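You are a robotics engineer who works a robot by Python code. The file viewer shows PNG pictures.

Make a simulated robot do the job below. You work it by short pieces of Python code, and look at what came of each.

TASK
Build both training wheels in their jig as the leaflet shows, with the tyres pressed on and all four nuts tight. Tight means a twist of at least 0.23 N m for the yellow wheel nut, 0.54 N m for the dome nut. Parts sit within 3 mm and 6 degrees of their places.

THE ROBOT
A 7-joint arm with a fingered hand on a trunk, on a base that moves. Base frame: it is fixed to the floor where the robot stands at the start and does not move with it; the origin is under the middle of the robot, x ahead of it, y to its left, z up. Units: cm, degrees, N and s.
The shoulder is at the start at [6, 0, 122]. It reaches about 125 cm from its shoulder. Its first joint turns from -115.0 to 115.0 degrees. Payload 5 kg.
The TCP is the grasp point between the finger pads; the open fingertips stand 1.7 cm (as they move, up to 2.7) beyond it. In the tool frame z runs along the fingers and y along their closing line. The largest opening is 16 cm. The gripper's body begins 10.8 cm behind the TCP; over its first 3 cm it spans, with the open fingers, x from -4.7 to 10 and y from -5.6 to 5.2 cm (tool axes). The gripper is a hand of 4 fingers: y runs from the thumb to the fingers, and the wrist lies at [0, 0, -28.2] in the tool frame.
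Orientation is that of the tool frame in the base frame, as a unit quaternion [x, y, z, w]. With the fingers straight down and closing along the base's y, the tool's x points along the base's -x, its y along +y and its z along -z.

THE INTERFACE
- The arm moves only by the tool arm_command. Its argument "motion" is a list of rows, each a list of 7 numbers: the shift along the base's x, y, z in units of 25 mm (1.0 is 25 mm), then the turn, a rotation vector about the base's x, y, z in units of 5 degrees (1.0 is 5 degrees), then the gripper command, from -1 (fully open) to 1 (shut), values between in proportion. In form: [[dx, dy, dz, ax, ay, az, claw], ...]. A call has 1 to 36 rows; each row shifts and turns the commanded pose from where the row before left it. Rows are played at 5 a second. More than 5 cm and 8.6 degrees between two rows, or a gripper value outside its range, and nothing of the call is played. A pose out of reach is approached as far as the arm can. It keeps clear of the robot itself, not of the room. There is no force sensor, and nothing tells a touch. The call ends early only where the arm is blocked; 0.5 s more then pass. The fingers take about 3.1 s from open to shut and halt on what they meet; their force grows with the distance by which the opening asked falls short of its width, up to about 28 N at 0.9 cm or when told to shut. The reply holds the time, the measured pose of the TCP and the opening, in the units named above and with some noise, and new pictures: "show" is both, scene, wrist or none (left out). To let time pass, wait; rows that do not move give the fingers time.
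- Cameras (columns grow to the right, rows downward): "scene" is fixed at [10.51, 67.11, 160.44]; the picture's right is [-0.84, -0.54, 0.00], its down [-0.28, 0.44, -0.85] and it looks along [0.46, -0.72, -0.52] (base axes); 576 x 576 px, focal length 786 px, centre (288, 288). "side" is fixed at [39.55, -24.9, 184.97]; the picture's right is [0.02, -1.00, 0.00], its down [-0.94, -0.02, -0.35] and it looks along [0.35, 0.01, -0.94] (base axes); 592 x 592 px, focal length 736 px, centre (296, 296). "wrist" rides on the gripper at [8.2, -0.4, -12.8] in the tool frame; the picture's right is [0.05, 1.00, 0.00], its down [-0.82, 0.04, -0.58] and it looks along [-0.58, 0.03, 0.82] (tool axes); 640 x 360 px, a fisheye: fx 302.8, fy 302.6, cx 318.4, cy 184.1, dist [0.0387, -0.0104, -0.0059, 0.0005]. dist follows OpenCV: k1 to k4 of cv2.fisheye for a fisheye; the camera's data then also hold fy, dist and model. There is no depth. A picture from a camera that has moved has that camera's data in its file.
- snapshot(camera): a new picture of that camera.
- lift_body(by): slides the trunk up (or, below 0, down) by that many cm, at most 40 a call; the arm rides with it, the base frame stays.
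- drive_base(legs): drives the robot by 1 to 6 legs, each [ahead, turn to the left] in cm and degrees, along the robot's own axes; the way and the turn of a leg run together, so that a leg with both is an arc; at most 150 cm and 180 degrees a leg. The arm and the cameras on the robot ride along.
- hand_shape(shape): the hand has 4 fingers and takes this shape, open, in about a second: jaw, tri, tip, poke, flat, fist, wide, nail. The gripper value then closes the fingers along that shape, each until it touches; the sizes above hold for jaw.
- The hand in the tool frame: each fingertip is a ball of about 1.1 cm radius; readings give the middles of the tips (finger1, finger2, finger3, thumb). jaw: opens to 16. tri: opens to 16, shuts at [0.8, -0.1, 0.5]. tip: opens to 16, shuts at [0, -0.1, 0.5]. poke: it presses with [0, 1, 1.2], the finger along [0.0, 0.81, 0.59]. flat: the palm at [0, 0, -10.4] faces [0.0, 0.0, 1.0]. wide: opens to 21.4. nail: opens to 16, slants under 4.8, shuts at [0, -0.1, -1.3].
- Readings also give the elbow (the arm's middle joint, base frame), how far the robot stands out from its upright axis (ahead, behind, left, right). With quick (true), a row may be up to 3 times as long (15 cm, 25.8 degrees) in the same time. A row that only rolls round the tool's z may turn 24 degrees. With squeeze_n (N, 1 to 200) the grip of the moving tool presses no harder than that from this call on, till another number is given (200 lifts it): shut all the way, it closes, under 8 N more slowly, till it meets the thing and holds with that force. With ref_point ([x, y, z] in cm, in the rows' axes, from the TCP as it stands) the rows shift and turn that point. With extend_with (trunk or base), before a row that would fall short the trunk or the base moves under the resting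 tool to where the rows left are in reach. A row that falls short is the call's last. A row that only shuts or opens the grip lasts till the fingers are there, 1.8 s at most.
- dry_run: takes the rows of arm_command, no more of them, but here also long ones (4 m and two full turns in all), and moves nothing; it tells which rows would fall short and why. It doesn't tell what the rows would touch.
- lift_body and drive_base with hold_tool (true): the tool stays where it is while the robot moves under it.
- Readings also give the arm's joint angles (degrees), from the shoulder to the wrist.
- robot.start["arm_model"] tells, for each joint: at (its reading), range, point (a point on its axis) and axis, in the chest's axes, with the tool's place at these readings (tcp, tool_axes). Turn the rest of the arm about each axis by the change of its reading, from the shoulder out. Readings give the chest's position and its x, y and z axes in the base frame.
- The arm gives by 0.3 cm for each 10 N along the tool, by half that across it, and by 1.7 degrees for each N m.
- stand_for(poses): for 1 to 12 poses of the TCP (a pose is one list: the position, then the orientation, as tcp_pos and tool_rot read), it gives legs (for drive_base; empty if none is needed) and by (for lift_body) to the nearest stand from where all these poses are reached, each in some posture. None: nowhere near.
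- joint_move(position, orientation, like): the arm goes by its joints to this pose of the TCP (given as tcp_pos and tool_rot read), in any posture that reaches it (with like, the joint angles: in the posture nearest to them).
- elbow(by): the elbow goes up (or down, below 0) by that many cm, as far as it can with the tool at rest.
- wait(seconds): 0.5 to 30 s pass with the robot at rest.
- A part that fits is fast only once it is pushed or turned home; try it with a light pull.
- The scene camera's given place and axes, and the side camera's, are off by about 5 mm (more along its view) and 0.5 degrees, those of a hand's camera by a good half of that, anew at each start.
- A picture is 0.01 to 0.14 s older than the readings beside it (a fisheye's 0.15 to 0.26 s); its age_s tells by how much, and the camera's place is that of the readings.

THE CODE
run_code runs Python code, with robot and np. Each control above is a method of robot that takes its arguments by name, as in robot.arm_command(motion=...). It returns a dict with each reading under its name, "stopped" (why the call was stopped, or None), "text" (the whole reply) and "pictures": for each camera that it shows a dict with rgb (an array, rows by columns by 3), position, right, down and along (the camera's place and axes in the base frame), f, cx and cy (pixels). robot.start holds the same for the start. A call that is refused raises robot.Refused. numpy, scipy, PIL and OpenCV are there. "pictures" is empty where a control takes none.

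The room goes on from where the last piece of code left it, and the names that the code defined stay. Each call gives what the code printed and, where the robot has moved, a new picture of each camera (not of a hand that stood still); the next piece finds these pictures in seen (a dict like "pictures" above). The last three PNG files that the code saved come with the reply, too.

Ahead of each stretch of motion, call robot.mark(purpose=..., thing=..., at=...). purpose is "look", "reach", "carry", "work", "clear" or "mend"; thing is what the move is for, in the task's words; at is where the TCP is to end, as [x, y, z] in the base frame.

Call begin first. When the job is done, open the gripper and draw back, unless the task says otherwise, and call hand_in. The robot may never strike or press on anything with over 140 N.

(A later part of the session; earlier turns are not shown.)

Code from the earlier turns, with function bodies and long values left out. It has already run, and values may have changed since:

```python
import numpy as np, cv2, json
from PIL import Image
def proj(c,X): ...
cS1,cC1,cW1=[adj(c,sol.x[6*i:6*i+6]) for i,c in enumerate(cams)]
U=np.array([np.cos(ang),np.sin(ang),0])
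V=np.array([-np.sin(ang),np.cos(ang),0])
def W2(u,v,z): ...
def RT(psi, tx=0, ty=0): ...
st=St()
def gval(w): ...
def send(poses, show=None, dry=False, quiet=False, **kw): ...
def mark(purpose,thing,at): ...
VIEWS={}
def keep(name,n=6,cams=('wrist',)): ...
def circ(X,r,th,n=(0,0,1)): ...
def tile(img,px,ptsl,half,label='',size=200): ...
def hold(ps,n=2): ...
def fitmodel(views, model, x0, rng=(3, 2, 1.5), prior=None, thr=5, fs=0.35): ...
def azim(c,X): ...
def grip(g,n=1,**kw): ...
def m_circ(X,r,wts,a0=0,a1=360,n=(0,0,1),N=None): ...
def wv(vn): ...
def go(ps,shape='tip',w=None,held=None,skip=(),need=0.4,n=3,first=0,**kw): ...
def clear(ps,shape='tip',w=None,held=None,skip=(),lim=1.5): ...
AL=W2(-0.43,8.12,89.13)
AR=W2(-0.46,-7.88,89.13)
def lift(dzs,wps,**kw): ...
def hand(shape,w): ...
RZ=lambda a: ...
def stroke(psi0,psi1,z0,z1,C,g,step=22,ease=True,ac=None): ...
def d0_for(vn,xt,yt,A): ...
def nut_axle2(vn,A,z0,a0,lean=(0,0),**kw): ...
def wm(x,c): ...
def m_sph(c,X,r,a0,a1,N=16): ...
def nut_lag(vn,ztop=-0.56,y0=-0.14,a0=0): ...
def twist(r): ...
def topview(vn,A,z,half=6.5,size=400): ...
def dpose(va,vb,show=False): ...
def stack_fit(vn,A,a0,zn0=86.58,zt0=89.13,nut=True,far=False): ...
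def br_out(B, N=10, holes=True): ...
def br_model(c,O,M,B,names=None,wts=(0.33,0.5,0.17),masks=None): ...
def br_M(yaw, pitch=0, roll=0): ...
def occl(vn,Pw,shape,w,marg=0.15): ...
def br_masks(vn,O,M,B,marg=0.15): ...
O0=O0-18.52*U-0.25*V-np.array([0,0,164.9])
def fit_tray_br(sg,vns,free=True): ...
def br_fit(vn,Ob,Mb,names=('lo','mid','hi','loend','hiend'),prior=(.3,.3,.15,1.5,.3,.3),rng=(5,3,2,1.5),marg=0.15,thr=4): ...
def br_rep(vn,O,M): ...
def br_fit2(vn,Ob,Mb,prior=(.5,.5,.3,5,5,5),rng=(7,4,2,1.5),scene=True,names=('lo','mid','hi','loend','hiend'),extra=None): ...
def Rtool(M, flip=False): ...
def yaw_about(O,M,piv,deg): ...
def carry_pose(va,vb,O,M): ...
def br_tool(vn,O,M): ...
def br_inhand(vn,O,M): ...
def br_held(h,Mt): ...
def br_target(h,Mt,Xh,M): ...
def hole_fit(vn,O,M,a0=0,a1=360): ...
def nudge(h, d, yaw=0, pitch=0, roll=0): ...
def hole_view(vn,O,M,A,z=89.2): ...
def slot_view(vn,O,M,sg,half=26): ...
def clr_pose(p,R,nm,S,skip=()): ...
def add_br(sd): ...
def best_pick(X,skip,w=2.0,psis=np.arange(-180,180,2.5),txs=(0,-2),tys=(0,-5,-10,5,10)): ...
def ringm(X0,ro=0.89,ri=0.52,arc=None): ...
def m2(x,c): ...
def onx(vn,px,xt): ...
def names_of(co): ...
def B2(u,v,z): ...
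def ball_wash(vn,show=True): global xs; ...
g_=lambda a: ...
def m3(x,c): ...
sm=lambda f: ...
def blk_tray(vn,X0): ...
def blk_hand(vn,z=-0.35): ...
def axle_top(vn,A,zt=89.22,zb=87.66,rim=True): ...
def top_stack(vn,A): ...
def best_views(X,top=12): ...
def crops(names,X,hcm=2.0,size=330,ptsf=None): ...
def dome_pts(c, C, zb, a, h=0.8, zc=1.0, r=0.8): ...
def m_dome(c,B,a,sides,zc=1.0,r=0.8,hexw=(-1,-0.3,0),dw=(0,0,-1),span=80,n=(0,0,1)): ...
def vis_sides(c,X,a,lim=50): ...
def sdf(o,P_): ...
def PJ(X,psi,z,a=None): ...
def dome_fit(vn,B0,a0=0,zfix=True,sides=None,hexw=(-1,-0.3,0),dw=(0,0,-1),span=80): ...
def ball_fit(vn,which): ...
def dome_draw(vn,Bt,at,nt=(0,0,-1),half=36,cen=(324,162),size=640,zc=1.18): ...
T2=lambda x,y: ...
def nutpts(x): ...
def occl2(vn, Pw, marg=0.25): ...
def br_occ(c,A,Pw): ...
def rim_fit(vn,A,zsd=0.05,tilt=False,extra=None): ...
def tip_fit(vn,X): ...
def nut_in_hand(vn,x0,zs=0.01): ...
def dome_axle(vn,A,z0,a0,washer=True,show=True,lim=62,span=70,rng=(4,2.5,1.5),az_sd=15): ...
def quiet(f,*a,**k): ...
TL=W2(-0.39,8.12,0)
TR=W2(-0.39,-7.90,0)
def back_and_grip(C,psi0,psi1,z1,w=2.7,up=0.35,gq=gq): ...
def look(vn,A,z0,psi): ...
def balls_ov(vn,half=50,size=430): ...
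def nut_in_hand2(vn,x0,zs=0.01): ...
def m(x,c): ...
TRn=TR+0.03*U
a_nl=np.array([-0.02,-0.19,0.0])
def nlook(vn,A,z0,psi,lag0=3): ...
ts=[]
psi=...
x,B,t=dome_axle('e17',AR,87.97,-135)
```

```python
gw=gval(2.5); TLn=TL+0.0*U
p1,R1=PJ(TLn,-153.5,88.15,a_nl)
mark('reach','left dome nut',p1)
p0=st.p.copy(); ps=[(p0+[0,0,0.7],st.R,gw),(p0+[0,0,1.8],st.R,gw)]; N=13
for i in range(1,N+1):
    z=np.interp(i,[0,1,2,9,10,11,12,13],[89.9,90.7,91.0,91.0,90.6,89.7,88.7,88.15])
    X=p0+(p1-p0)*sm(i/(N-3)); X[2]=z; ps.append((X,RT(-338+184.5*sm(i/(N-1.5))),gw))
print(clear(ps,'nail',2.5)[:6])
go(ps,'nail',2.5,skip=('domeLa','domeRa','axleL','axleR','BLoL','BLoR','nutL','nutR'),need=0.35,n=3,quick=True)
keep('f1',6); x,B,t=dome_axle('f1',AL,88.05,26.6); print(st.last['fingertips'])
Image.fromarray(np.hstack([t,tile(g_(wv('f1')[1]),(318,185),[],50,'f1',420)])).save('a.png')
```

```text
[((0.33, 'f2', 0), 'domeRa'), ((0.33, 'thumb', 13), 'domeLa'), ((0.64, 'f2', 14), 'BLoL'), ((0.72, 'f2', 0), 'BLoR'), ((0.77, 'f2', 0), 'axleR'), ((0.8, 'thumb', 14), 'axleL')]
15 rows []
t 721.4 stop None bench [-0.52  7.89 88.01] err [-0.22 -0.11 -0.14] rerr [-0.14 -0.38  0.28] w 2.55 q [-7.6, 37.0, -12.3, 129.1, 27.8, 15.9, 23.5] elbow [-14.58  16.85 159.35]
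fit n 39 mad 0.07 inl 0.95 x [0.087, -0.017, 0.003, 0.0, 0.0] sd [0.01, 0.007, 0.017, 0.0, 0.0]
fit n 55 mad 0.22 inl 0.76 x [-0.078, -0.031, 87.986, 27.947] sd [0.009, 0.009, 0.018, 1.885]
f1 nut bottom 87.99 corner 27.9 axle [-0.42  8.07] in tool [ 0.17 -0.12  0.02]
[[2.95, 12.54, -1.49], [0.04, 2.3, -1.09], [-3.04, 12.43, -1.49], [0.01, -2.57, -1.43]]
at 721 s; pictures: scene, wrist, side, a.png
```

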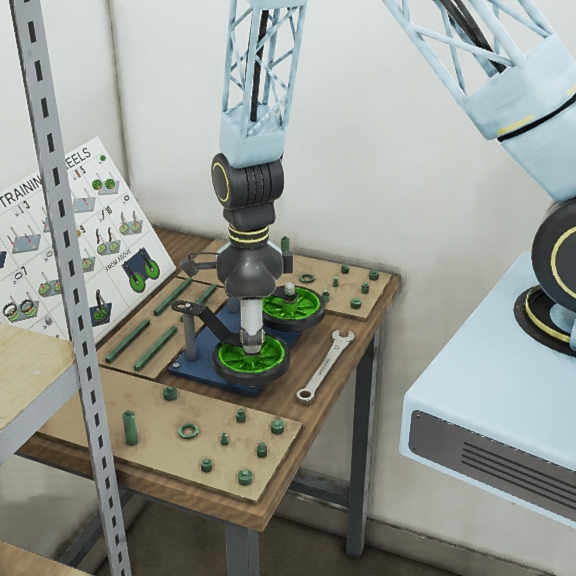

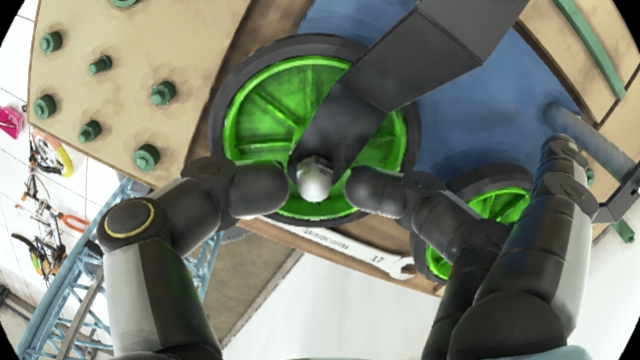

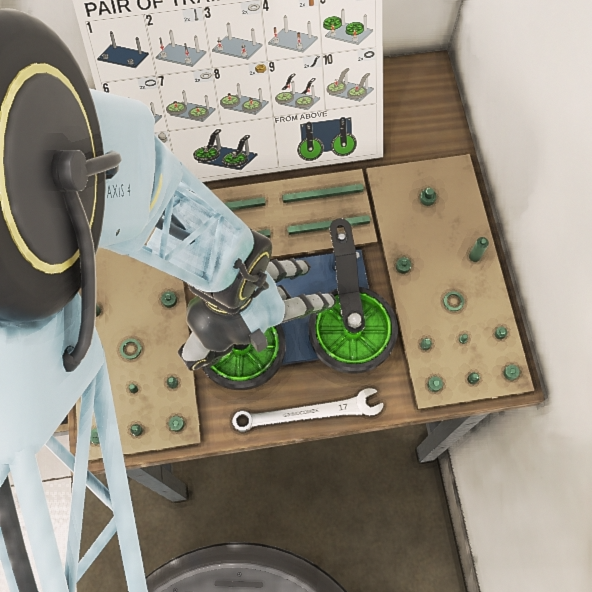

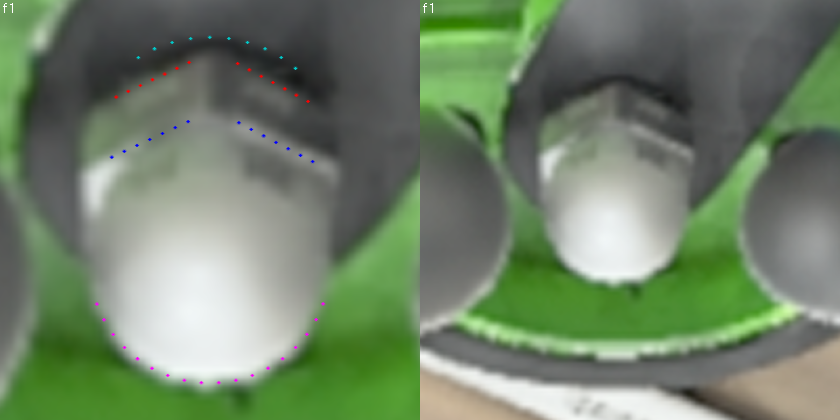

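```python
mark('work','left dome nut',st.p)
grip(1.0,2,squeeze_n=200)
ts=[]; psi=-153.5
x,t=nlook('f2',AL,87.98,psi,2); ts.append(t[:,:420]); last=x[3]
for i in range(3):
    ps=stroke(psi,psi-18,st.p[2],st.p[2]-0.02,TLn,1.0,step=9,ac=a_nl,ease=False); psi-=18
    send(hold(ps,1),show='wrist',quiet=True); x,t=nlook('f3_%d'%i,AL,87.97,psi,last-(psi+180)-12); ts.append(t[:,:420]); last=x[3]
    if x[3]-(psi+180)>15 or twist(st.last)[2]>1.1: break
Image.fromarray(np.hstack(ts)).save('a.png')
```

```text
t 723.1 stop None bench [-0.53  7.89 88.05] err [-0.22 -0.1  -0.1 ] rerr [-0.2  -0.43  0.3 ] w 0.95 q [-7.7, 37.0, -12.3, 129.1, 27.7, 15.8, 23.6] elbow [-14.58  16.85 159.35]
f2 psi -153.5 z 87.98 corner 33.4 lag 6.9 axle [-0.38  8.09] tool [ 0.22 -0.11  0.01] twist [ 0.03 -0.47  0.27] rerr [-0.2  -0.43  0.3 ] [-0.05, 1.5, -1.18] [-0.04, -1.89, -1.45]
f3_0 psi -171.5 z 87.94 corner 11.8 lag 3.3 axle [-0.3   8.03] tool [ 0.2  -0.11  0.08] twist [-0.06 -0.36  0.1 ] rerr [-0.07 -0.21  0.21] [0.0, 1.41, -1.24] [-0.04, -1.89, -1.45]
f3_1 psi -189.5 z 87.91 corner -5.9 lag 3.6 axle [-0.26  7.99] tool [ 0.22 -0.1   0.07] twist [-0.11 -0.23  0.26] rerr [-0.07  0.05  0.12] [0.0, 1.41, -1.24] [-0.04, -1.89, -1.45]
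f3_2 psi -207.5 z 87.95 corner -21.6 lag 5.9 axle [-0.24  7.85] tool [ 0.3  -0.09 -0.02] twist [-0.23  0.04  0.31] rerr [-0.19  0.01  0.49] [0.0, 1.41, -1.24] [-0.04, -1.89, -1.45]
at 726 s; pictures: scene, wrist, side, a.png
```

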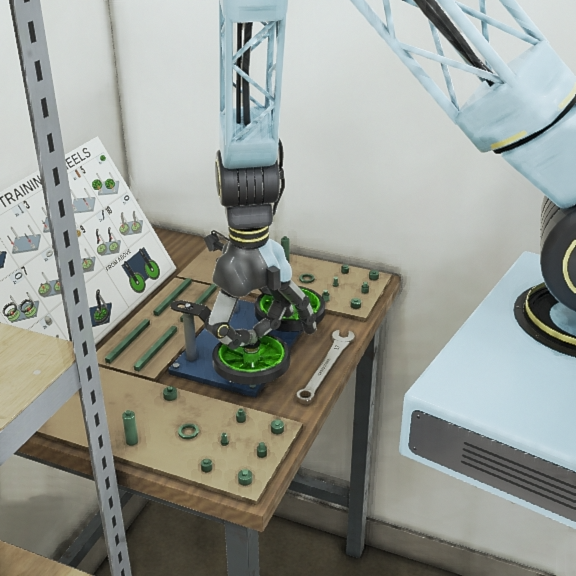

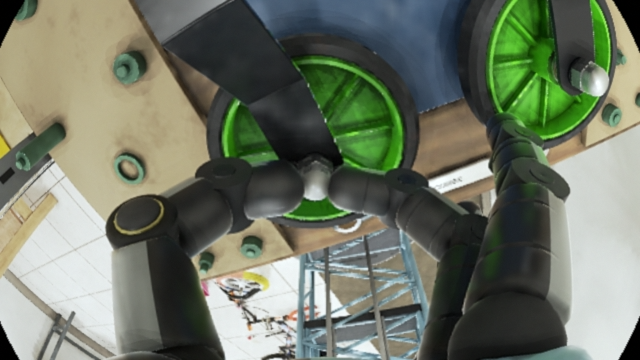

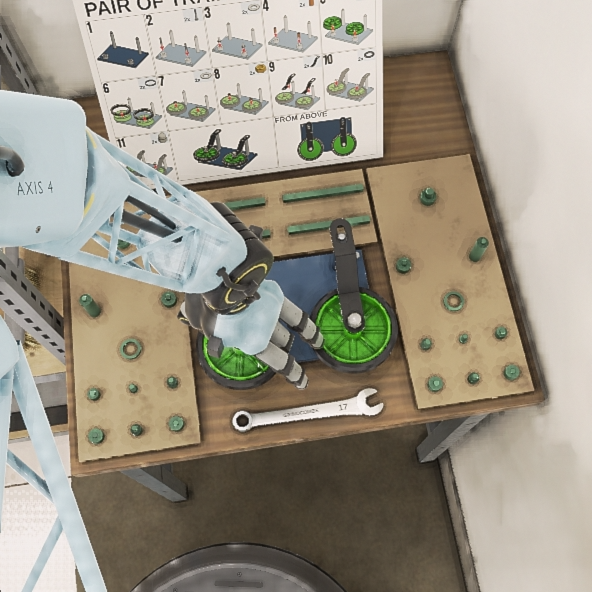

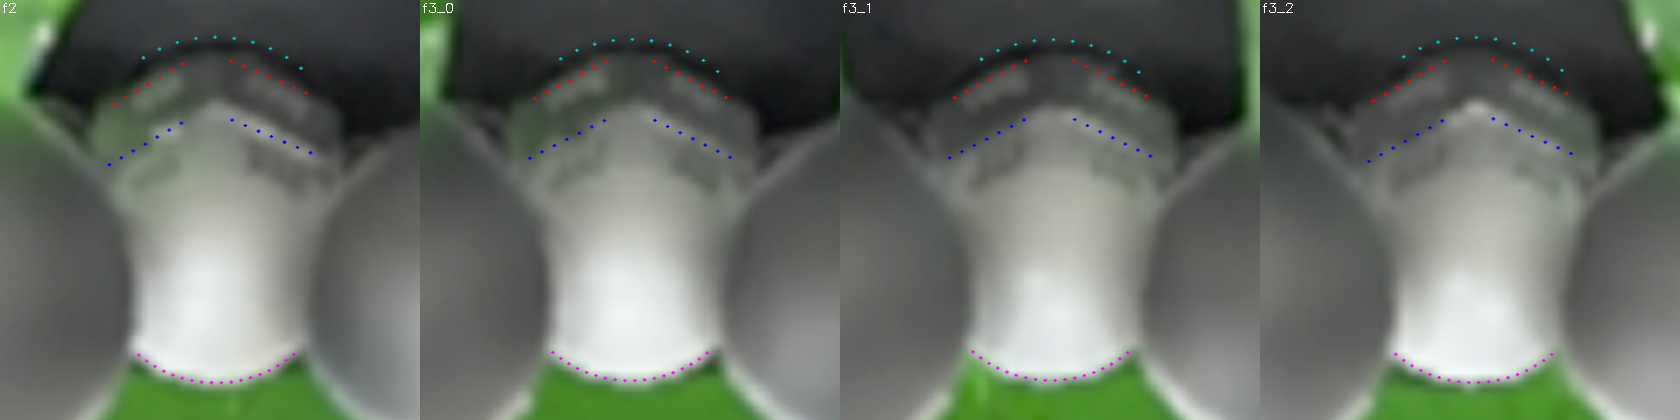

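```python
ts=[]; print(st.last['fingertips'])
for i in range(3,7):
    ps=stroke(psi,psi-18,st.p[2],st.p[2]-0.01,TLn,1.0,step=9,ac=a_nl,ease=False); psi-=18
    send(hold(ps,1),show='wrist',quiet=True); x,t=nlook('f3_%d'%i,AL,87.95,psi,last-(psi+180)-12); ts.append(t[:,:420]); last=x[3]; print('   idle',st.last['fingertips'][0])
    if x[3]-(psi+180)>13 or twist(st.last)[2]>1.1: break
Image.fromarray(np.hstack(ts)).save('a.png')
```

```text
[[3.0, 9.8, 0.41], [0.0, 1.41, -1.24], [-2.98, 9.48, 0.41], [-0.04, -1.89, -1.45]]
f3_3 psi -225.5 z 87.95 corner -47.5 lag -2.0 axle [-0.37  7.85] tool [ 0.32 -0.1  -0.05] twist [-0.32 -0.26  0.27] rerr [-0.26 -0.13  0.27] [0.0, 1.41, -1.24] [-0.04, -1.89, -1.45]
   idle [3.0, 9.8, 0.41]
f3_4 psi -243.5 z 87.96 corner -63.7 lag -0.2 axle [-0.41  7.95] tool [ 0.29 -0.11 -0.01] twist [-0.31  0.16  0.31] rerr [-0.26  0.01  0.45] [0.0, 1.41, -1.24] [-0.01, -1.74, -1.39]
   idle [3.0, 9.8, 0.41]
f3_5 psi -261.5 z 87.96 corner -85.8 lag -4.3 axle [-0.46  7.83] tool [ 0.3  -0.08 -0.01] twist [-0.03  0.16  0.35] rerr [-0.09  0.18  0.24] [0.0, 1.41, -1.24] [-0.01, -1.74, -1.39]
   idle [3.0, 9.8, 0.41]
f3_6 psi -279.5 z 87.94 corner -99.1 lag 0.4 axle [-0.61  7.9 ] tool [ 0.29 -0.08  0.01] twist [0.   0.   0.29] rerr [ 0.21 -0.05  0.34] [0.0, 1.48, -1.26] [-0.01, -1.74, -1.39]
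   idle [3.0, 9.8, 0.41]
at 729 s; pictures: scene, wrist, side, a.png
```

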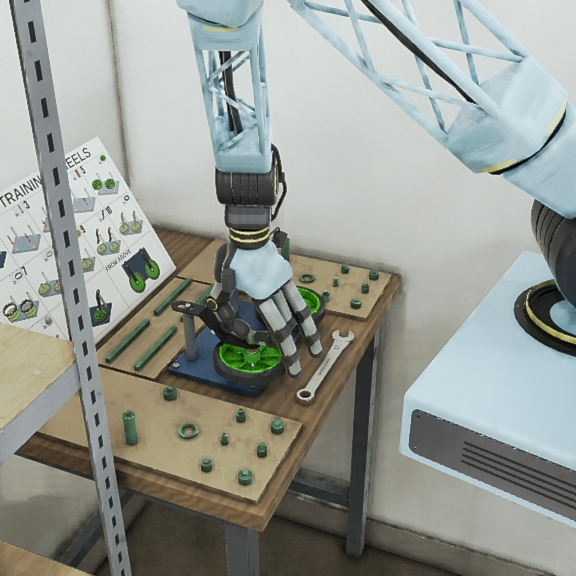

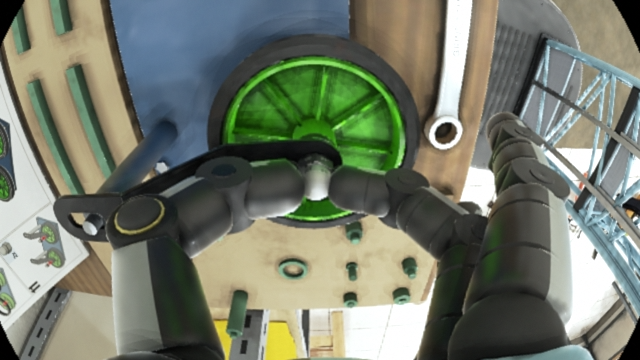

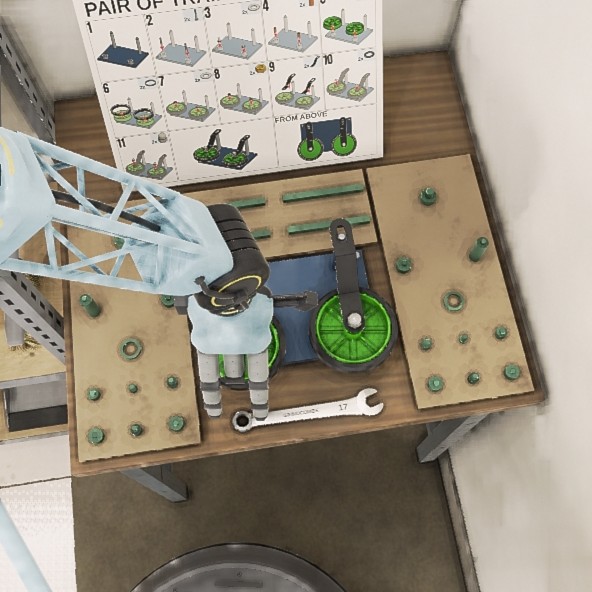

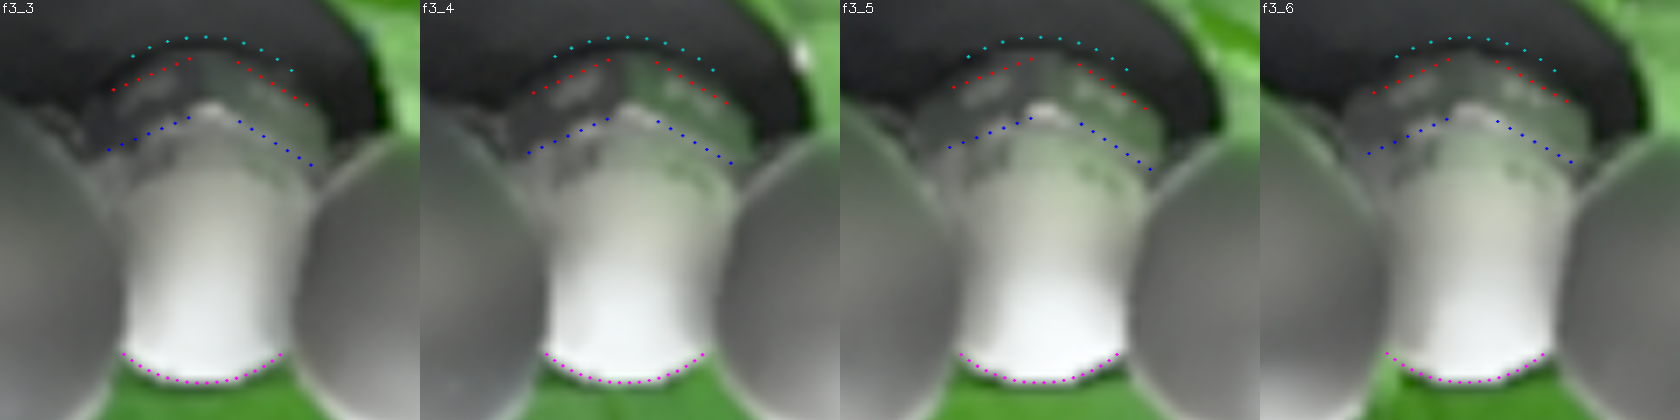

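```python
ts=[]; a_n3=np.array([0.08,-0.15,0])
for i in range(7,10):
    ps=stroke(psi,psi-18,st.p[2],st.p[2]-0.01,TLn,1.0,step=9,ac=a_n3,ease=False); psi-=18
    send(hold(ps,1),show='wrist',quiet=True); x,t=nlook('f3_%d'%i,AL,87.93,psi,last-(psi+180)-14); ts.append(t[:,:420]); last=x[3]; print('   idle',st.last['fingertips'][0])
    if x[3]-(psi+180)>13 or twist(st.last)[2]>1.1: break
Image.fromarray(np.hstack(ts)).save('a.png')
```

```text
f3_7 psi -297.5 z 88.04 corner -112.9 lag 4.6 axle [-0.5   8.01] tool [ 0.26 -0.1   0.09] twist [-0.04  0.25  0.65] rerr [-0.06  0.21  0.59] [0.0, 1.48, -1.26] [0.01, -1.86, -1.38]
   idle [3.0, 9.8, 0.41]
f3_8 psi -315.5 z 88.03 corner -117.3 lag 18.2 axle [-0.53  8.11] tool [ 0.26 -0.12  0.15] twist [-0.    0.26  0.83] rerr [0.09 0.24 0.76] [-0.04, 1.49, -1.09] [0.05, -2.0, -1.29]
   idle [3.0, 9.8, 0.41]
at 731 s; pictures: scene, wrist, side, a.png
```

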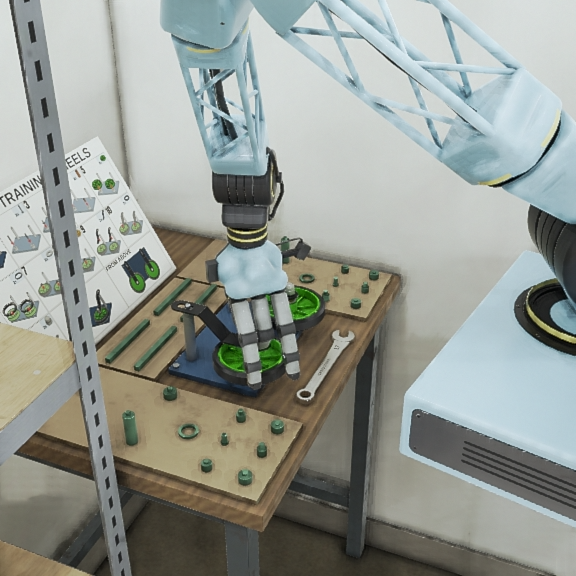

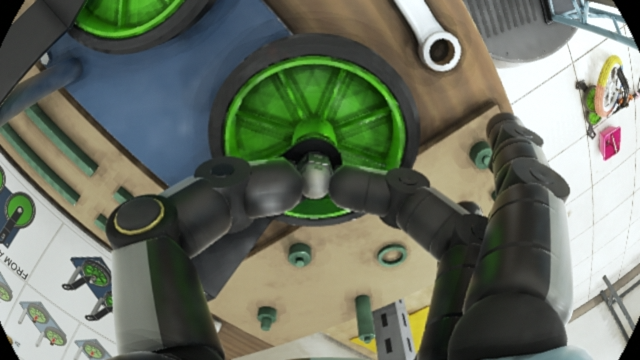

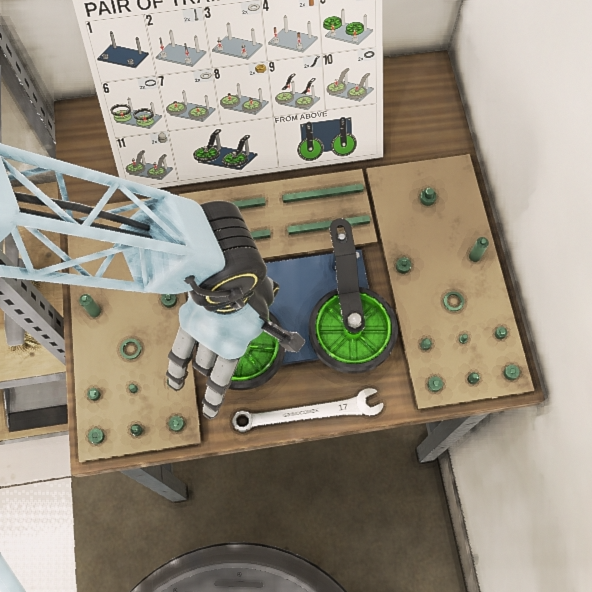

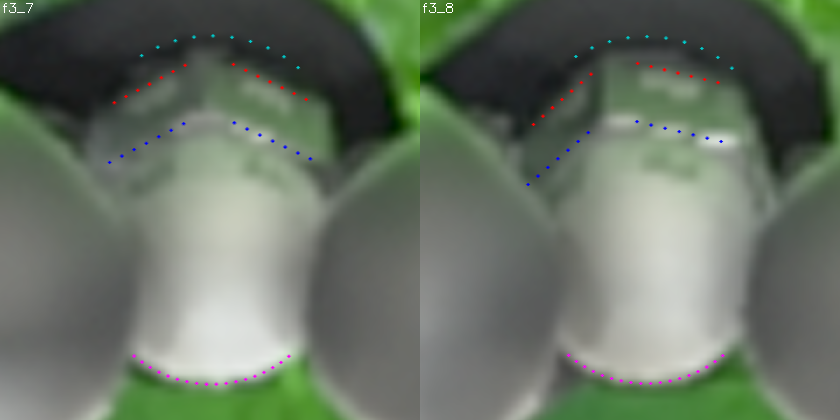

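```python
mark('clear','left dome nut',st.p)
grip(gval(2.5),3)
keep('f4',8,('wrist','scene','side')); d=dpose('f3_8','f4')
x,B,t=dome_axle('f4',AL,87.97,-117)
Image.fromarray(np.hstack([t,tile(g_(wv('f4')[1]),(316,175),[],36,'f4',420),tile(g_(wv('f3_8')[1]),(316,175),[],36,'f3_8',420)])).save('a.png')
```

```text
t 732.8 stop None bench [-0.4   8.41 87.89] err [ 0.02  0.13 -0.14] rerr [-0.02  0.24  0.3 ] w 2.58 q [-36.1, 48.0, -45.8, 128.9, 69.5, 34.6, 150.6] elbow [-11.45  33.49 153.03]
f3_8 -> f4 n 106 med 0.78 shift [0.025, 0.012, -0.162] turn [-0.101, -0.015, -3.604] sd z 0.016 => 2.12 Nm
fit n 48 mad 0.13 inl 0.94 x [0.013, 0.011, -0.151, -0.0, -0.0] sd [0.007, 0.008, 0.019, 0.0, 0.0]
fit n 53 mad 0.27 inl 0.83 x [-0.055, -0.035, 88.059, -108.0] sd [0.011, 0.009, 0.019, 2.399]
f4 nut bottom 88.06 corner -108.0 axle [-0.47  8.1 ] in tool [ 0.27 -0.17 -0.02]
at 733 s; pictures: scene, wrist, side, a.png
```

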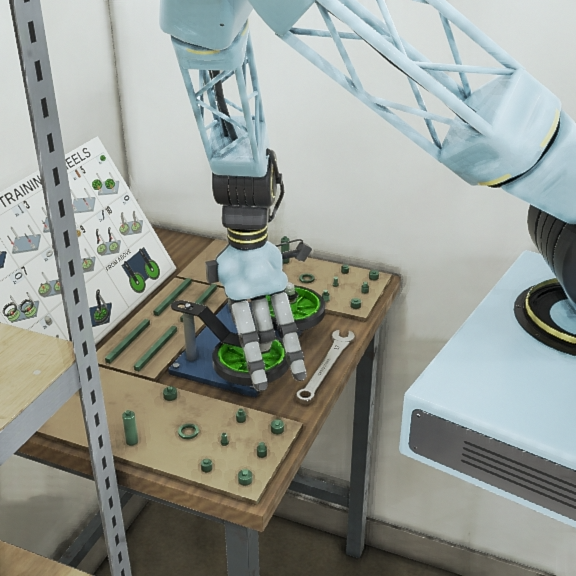

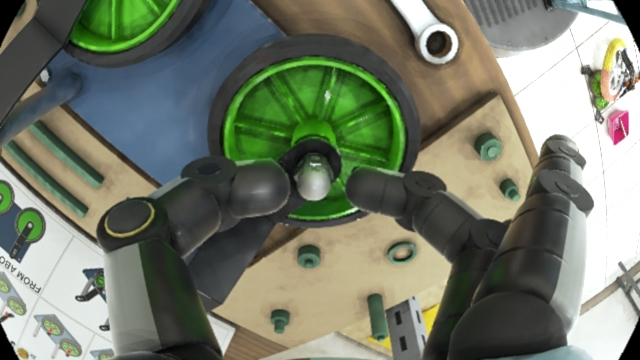

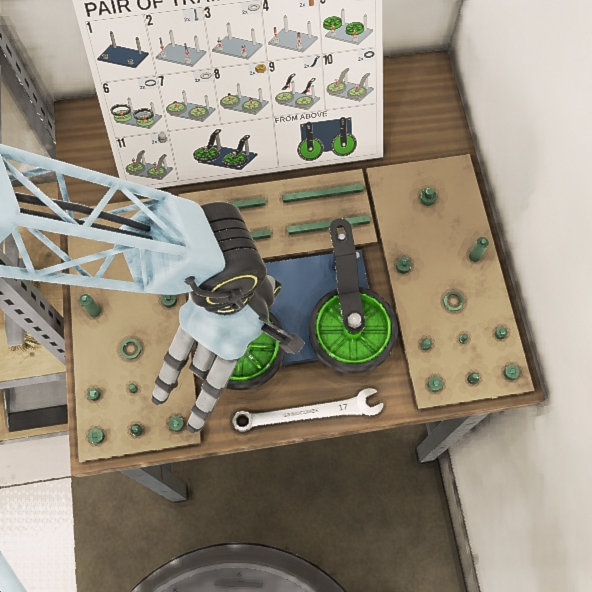

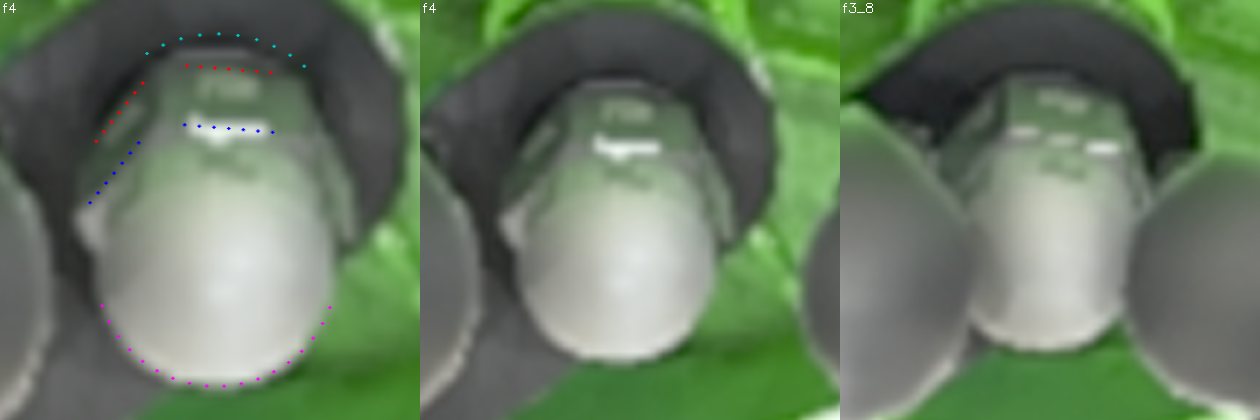

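```python
def yaw_check(vn,pts):
    c,im=wv(vn); return np.hstack([tile(im,proj(c,X),[proj(c,circ(X,r,np.linspace(0,6.28,20)))],22,vn,220) for X,r in pts])
pts=[(W2(-10.33,9.46,81.34),1.35),(W2(10.65,8.12,92.25),0.4),(W2(2.53,24.25,81.42),1.54)]
Image.fromarray(np.vstack([np.hstack([yaw_check(a,pts),yaw_check(b,pts)]) for a,b in (('f3_5','f3_6'),('f3_7','f3_8'),('f4','f2'))])).save('a.png')
print([ (vn,VIEWS[vn]['wrist'].get('age_s')) for vn in ('f3_6','f3_7','f3_8','f4','e16_2','Ln16','a24_7')])
```

```text
[('f3_6', 0.183), ('f3_7', 0.196), ('f3_8', 0.175), ('f4', 0.199), ('e16_2', 0.196), ('Ln16', 0.19), ('a24_7', 0.187)]
at 733 s; pictures: a.png
```

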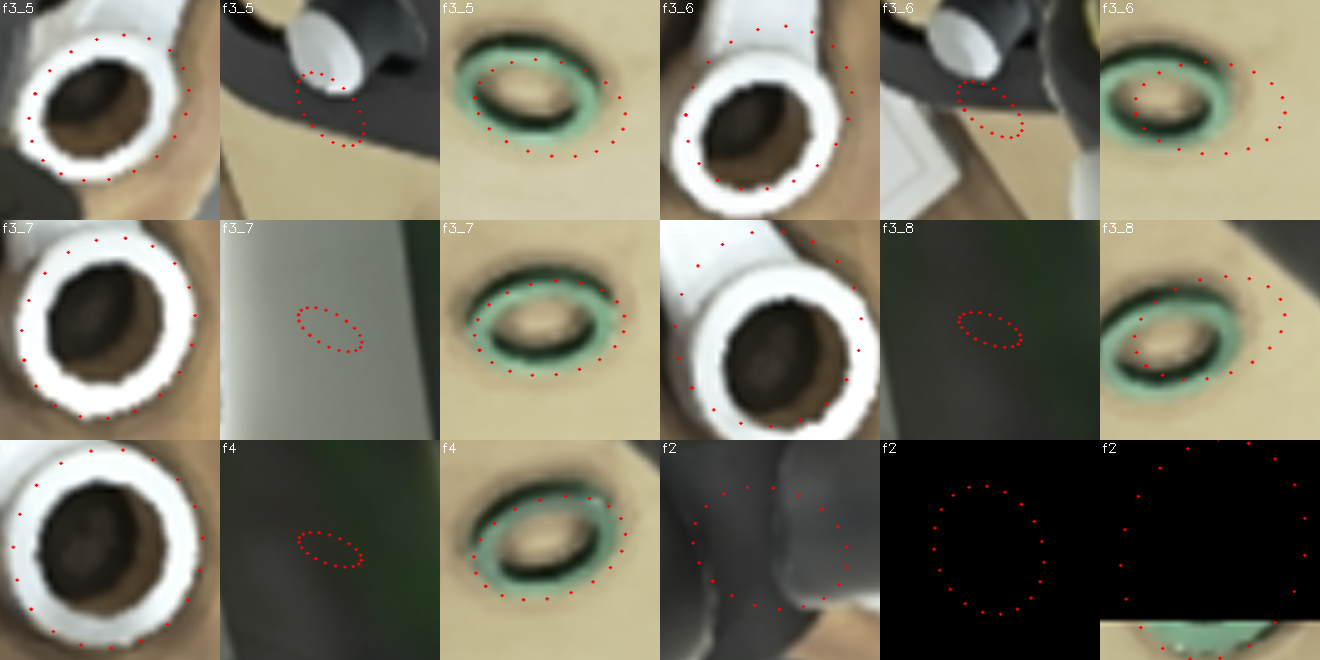

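```python
def rect(vn,z,u0=-13.5,u1=-7,v0=-13.5,v1=12,s=50,cam=None):
    c,im=wv(vn) if cam is None else cam
    uu=np.arange(u1,u0,-1/s); vv=np.arange(v1,v0,-1/s); Ug,Vg=np.meshgrid(uu,vv,indexing='ij')
    X=O0+Ug[...,None]*U+Vg[...,None]*V+[0,0,z]; px=proj(c,X).astype(np.float32)
    o=cv2.remap(im,px[...,0],px[...,1],cv2.INTER_CUBIC); cv2.putText(o,vn,(2,14),0,0.5,(255,0,0),1)
    for v in range(int(v0),int(v1)+1): cv2.line(o,(int((v1-v)*s),0),(int((v1-v)*s),8 if v%5 else 18),(0,0,255),1)
    for u in range(int(u0),int(u1)+1): cv2.line(o,(0,int((u1-u)*s)),(8 if u%5 else 18,int((u1-u)*s)),(0,0,255),1)
    return o
Image.fromarray(np.vstack([rect('e17',81.1),rect('e9',81.1),rect('x8',81.1),rect('side',81.1,cam=(cS1,VIEWS['f4']['side']['rgb']))])).save('a.png')
good=[]
for vn,d in VIEWS.items():
    if 'wrist' not in d or 'cmd' not in d: continue
    c,im=wv(vn); X=np.array([W2(-10.3,v,81) for v in (-9,-5,0,5,9.5)])
    try:
        oc=occl2(vn,X,0.6) if d['r']['shape'] in('jaw','nail','tip') else np.ones(5,bool)
    except Exception: continue
    if (~oc).sum()>=5:
        dv=X[2]-c['pos']; good.append((vn,round(np.linalg.norm(dv),1),round(np.degrees(np.arcsin(-dv[2]/np.linalg.norm(dv)))),round(azim(c,X[2]))))
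print(good)
```

```text
[('t5', np.float64(22.6), 51, 75), ('t6', np.float64(22.5), 50, 75), ('z10', np.float64(30.2), 55, 3), ('Ln6', np.float64(24.3), 51, 73)]
at 733 s; pictures: a.png
```

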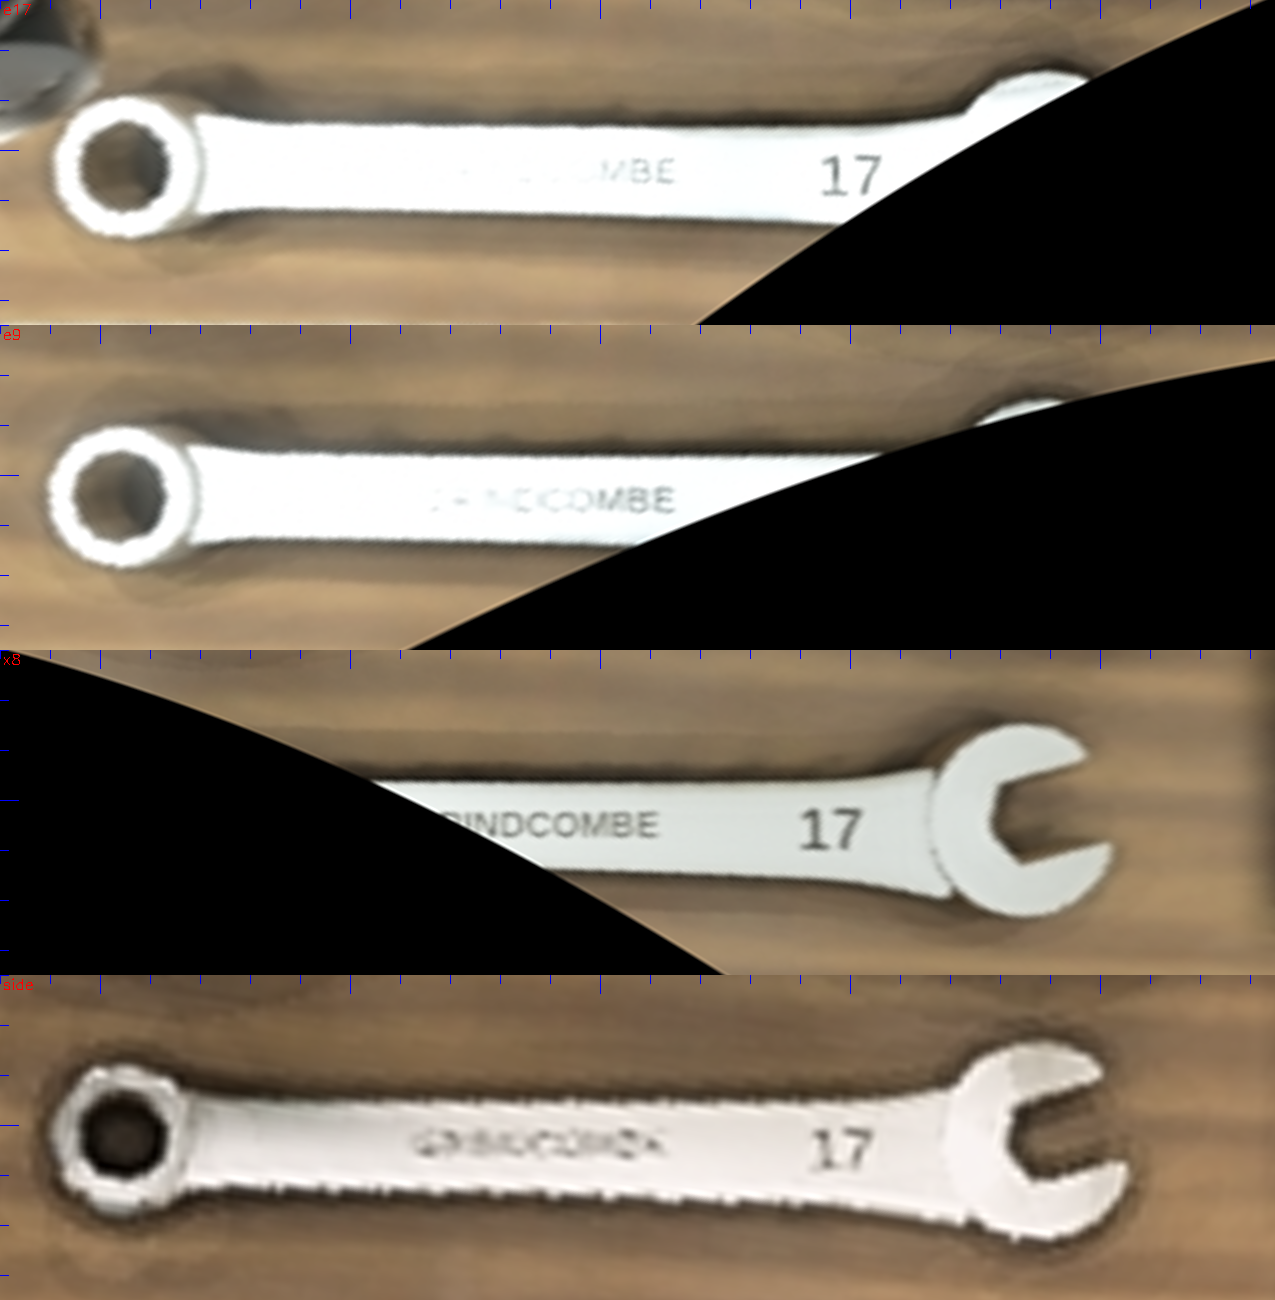

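```python
WG=W2(-10.42,-0.4,80.6); LW=9.9
nm,S=hand('nail',3.0)
p,R=PJ(WG,-270,80.4,a_nl); print('pick',clr_pose(p,R,nm,S,skip=('wrench',)))
heldW=np.array([[x_,-0.15,-0.4,0.5 if abs(x_)<7 else 0.55] for x_ in np.arange(-8,11.1,1.0)]+[[8.5,y_,-0.4,0.5] for y_ in (-1.6,1.4)]+[[x_,y_,-0.4,0.4] for x_ in np.arange(-8,8,1.0) for y_ in (-0.75,0.45)])
def PW(T_,al,z,ring=None):
    R=RT(al-180); ring=np.array([-LW,-0.15,0]) if ring is None else ring; p=T_-R.apply(ring); p[2]=z; return p,R
nm,S=hand('nail',1.0); nm2=nm+['held']*len(heldW); S2=np.vstack([S,heldW])
for s_,T_ in (('L',TL),('R',TR)):
    out=[]
    for al in range(50,280,10):
        p,R=PW(T_,al,88.05); c_=clr_pose(p,R,nm2,S2,skip=('axle'+s_,'dome%sa'%s_,'BLo'+s_,'nut'+s_,'wrench')); out.append('%d:%.1f%s'%(al,c_[0],(' '+c_[1]+'/'+c_[2]) if c_[0]<1.0 else ''))
    print(s_,' | '.join(out))
names=['Ln15_0','Ln13','l3','f4','f3_7','Ln7','Ln14','d12']
ts=[]
for vn in names:
    c,im=wv(vn); C0=W2(-10.33,9.46,81.34)
    def m(x,c): return [m_circ(C0+x[0]*U+x[1]*V,x[2],(-.3,-.3,-.4),0,360,N=40)]
    x=quiet(fitmodel,[(c,im)],m,[0,0,1.38],prior=[.5,.5,.1],rng=(6,3,1.5)); print(vn,x)
    s=np.linspace(1.7,-1.7,320); uu,vv=np.meshgrid(s,s,indexing='ij'); X=C0+(x[0]+uu[...,None])*U+(x[1]+vv[...,None])*V; px=proj(c,X).astype(np.float32)
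    ts.append(cv2.remap(im,px[...,0],px[...,1],cv2.INTER_CUBIC))
RINGS=ts
Image.fromarray(np.vstack([np.hstack(ts[:4]),np.hstack(ts[4:])])).save('a.png')
```

```text
pick (0.24, 'thumb', 'asmR')
L 50:-1.5 idle/postL | 60:-1.3 idle/BHiL | 70:0.0 idle/BHiL | 80:1.6 | 90:1.6 | 100:1.6 | 110:1.6 | 120:1.6 | 130:1.6 | 140:1.6 | 150:1.6 | 160:1.6 | 170:1.6 | 180:1.6 | 190:1.6 | 200:1.6 | 210:1.6 | 220:1.6 | 230:1.6 | 240:1.6 | 250:1.6 | 260:0.5 held/BLoR | 270:-1.4 held/domeRa
R 50:-1.5 idle/postR | 60:-1.3 idle/BHiR | 70:-0.6 held/BSL | 80:0.0 held/BSL | 90:-1.4 held/domeLa | 100:-1.2 idle/BHiL | 110:-1.3 idle/BSL | 120:-1.0 idle/BLoL | 130:-1.5 idle/domeLa | 140:0.1 idle/BLoL | 150:-0.5 idle/domeLa | 160:0.5 idle/domeLa | 170:0.8 idle/asmL | 180:1.6 | 190:1.6 | 200:1.6 | 210:1.6 | 220:1.6 | 230:1.6 | 240:1.6 | 250:1.6 | 260:1.6 | 270:1.6
Ln15_0 [0.08 0.11 1.36]
Ln13 [ 0.07 -0.02  1.35]
l3 [-0.05 -0.    1.38]
f4 [ 0.06 -0.06  1.35]
f3_7 [ 0.03 -0.1   1.37]
Ln7 [-0.03 -0.03  1.37]
Ln14 [-0.05 -0.02  1.35]
d12 [-0.08 -0.06  1.36]
at 733 s; pictures: a.png
```

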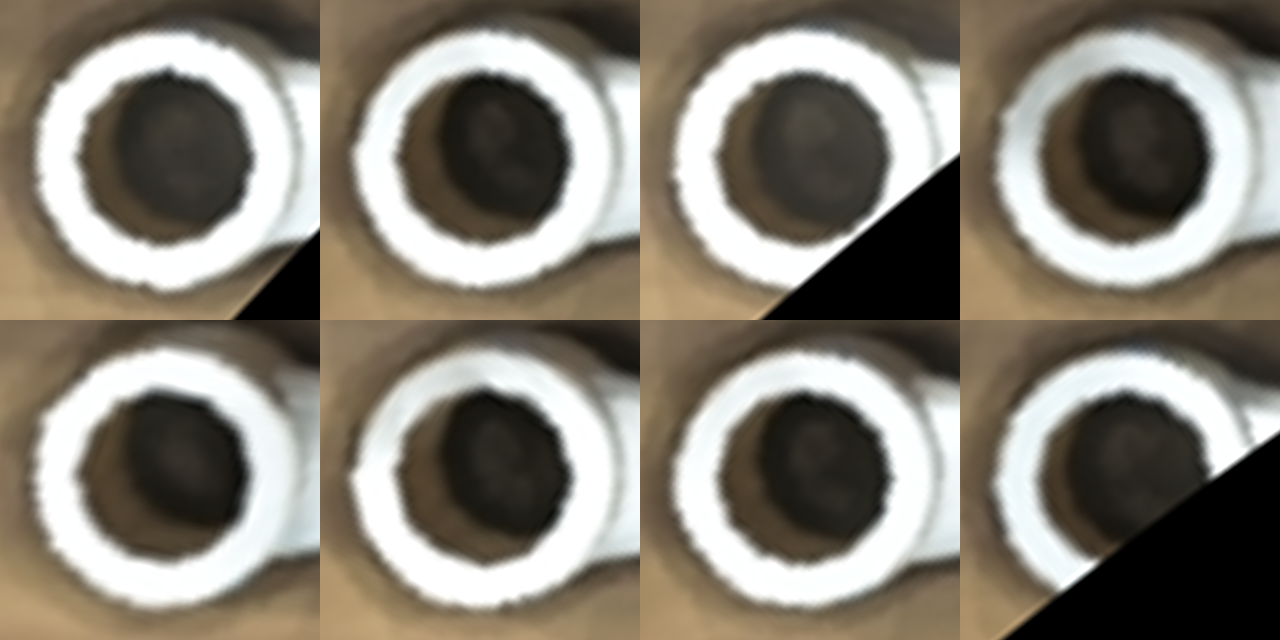

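```python
acc=[]; used=[]
C0=W2(-10.33,9.46,81.34)
for vn,d in VIEWS.items():
    if 'wrist' not in d or 'cmd' not in d: continue
    try:
        c,im=wv(vn); dv=C0-c['pos']; D=np.linalg.norm(dv)
        if D>27 or -dv[2]/D<0.72: continue
        if occl2(vn,circ(C0,1.5,np.linspace(0,6.28,8)),0.3).any(): continue
        def m(x,c): return [m_circ(C0+x[0]*U+x[1]*V,x[2],(-.3,-.3,-.4),-60,240,N=40)]
        x=quiet(fitmodel,[(c,im)],m,[0,0,1.37],prior=[.5,.5,.1],rng=(6,3,1.5))
        if abs(x[2]-1.36)>0.05 or np.hypot(x[0],x[1])>0.25: continue
        s=np.linspace(1.7,-1.7,340); uu,vv=np.meshgrid(s,s,indexing='ij'); X=C0+(x[0]+uu[...,None])*U+(x[1]+vv[...,None])*V; px=proj(c,X).astype(np.float32)
        acc.append(cv2.remap(im,px[...,0],px[...,1],cv2.INTER_CUBIC).astype(np.float32)); used.append(vn)
    except Exception as e: pass
print(len(used),used)
av=np.mean(acc,0); g=av.mean(2)
from scipy.ndimage import map_coordinates
th=np.radians(np.arange(0,360,2.0)); rr=np.arange(0.7,1.15,0.005); prof=[]
for t_ in th:
    v_=map_coordinates(g,[(1.7-rr*np.cos(t_))/3.4*339,(1.7-rr*np.sin(t_))/3.4*339],order=1); mid=(v_[:8].mean()+v_[-8:].mean())/2; prof.append(rr[np.argmax(v_>mid)])
prof=np.array(prof); 
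for k in (1,2,6,12): z=np.mean(prof*np.exp(-1j*k*th))*2; print(k,'amp %.3f'%abs(z),'peak at %.1f'%(-np.degrees(np.angle(z))/k))
print('mean r',prof.mean())
Image.fromarray(cv2.resize(np.clip(av,0,255).astype(np.uint8),None,fx=2,fy=2)).save('a.png')
```

```text
15 ['n7', 'n8', 'n9', 'n10', 's9', 's10', 's11', 'y1', 'Ln7', 'Ln13', 'Ln14', 'd15', 'f3_5', 'f3_7', 'f4']
1 amp 0.047 peak at -49.7
2 amp 0.003 peak at -50.3
6 amp 0.001 peak at -14.7
12 amp 0.009 peak at -0.1
mean r 0.9201388888888891
at 733 s; pictures: a.png
```

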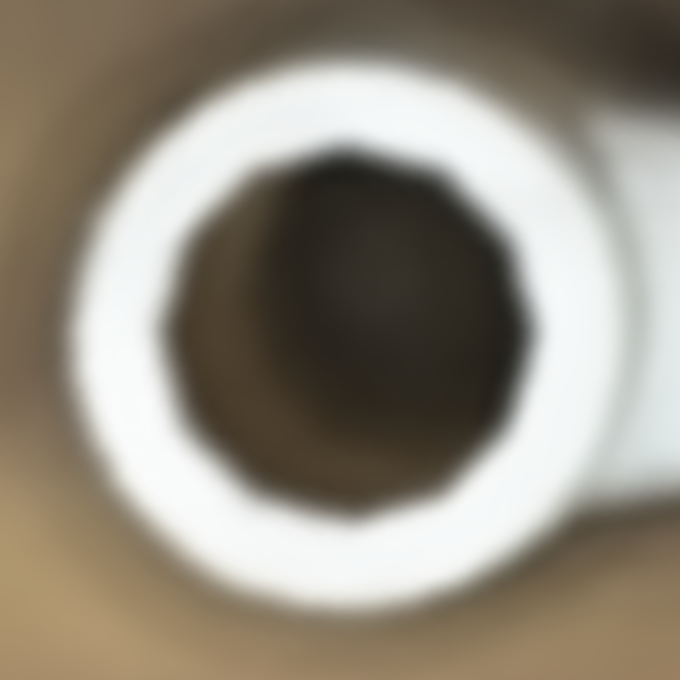

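```python
WG=W2(-10.44,-0.3,80.6); a_w=np.array([0.0,-0.2,0]); gw=gval(2.9)
ph,Rh=PJ(WG,-270.7,84.6,a_w)
mark('reach','wrench',PJ(WG,-270.7,80.45,a_w)[0])
p0=st.p.copy()
ps=lift([0.7,1.7],[(p0+[0,0,3.4],st.R),(np.r_[(p0+(ph-p0)*0.8)[:2],91.0],RT(-278)),(ph+[0,0,4.0],Rh),(ph,Rh)],v=3.0,blend=1.5)
ps=[(p,R,gval(2.5) if i<2 else gw) for i,(p,R,g) in enumerate(ps)]
print(clear(ps,'nail',2.9)[:6])
go(ps,'nail',2.9,skip=('domeLa','axleL','BLoL','nutL'),need=0.3,n=3)
keep('g1',8,('wrist','scene'))
Image.fromarray(rect('g1',80.85)).save('a.png')
```

```text
[((0.5, 'f2', 0), 'domeLa'), ((0.61, 'f2', 0), 'BLoL'), ((0.96, 'f2', 0), 'axleL'), ((1.32, 'f2', 0), 'nutL'), ((1.47, 'thumb', 11), 'asmR')]
12 rows [((1.47, 'thumb', 11), 'asmR')]
t 735.9 stop None bench [-10.6   -0.12  84.64] err [0.01 0.18 0.04] rerr [-0.04 -0.06  0.09] w 2.81 q [-8.9, 43.0, -28.7, 137.1, 79.7, 19.4, 77.9] elbow [-11.13  16.36 155.7 ]
at 736 s; pictures: scene, wrist, side, a.png
```

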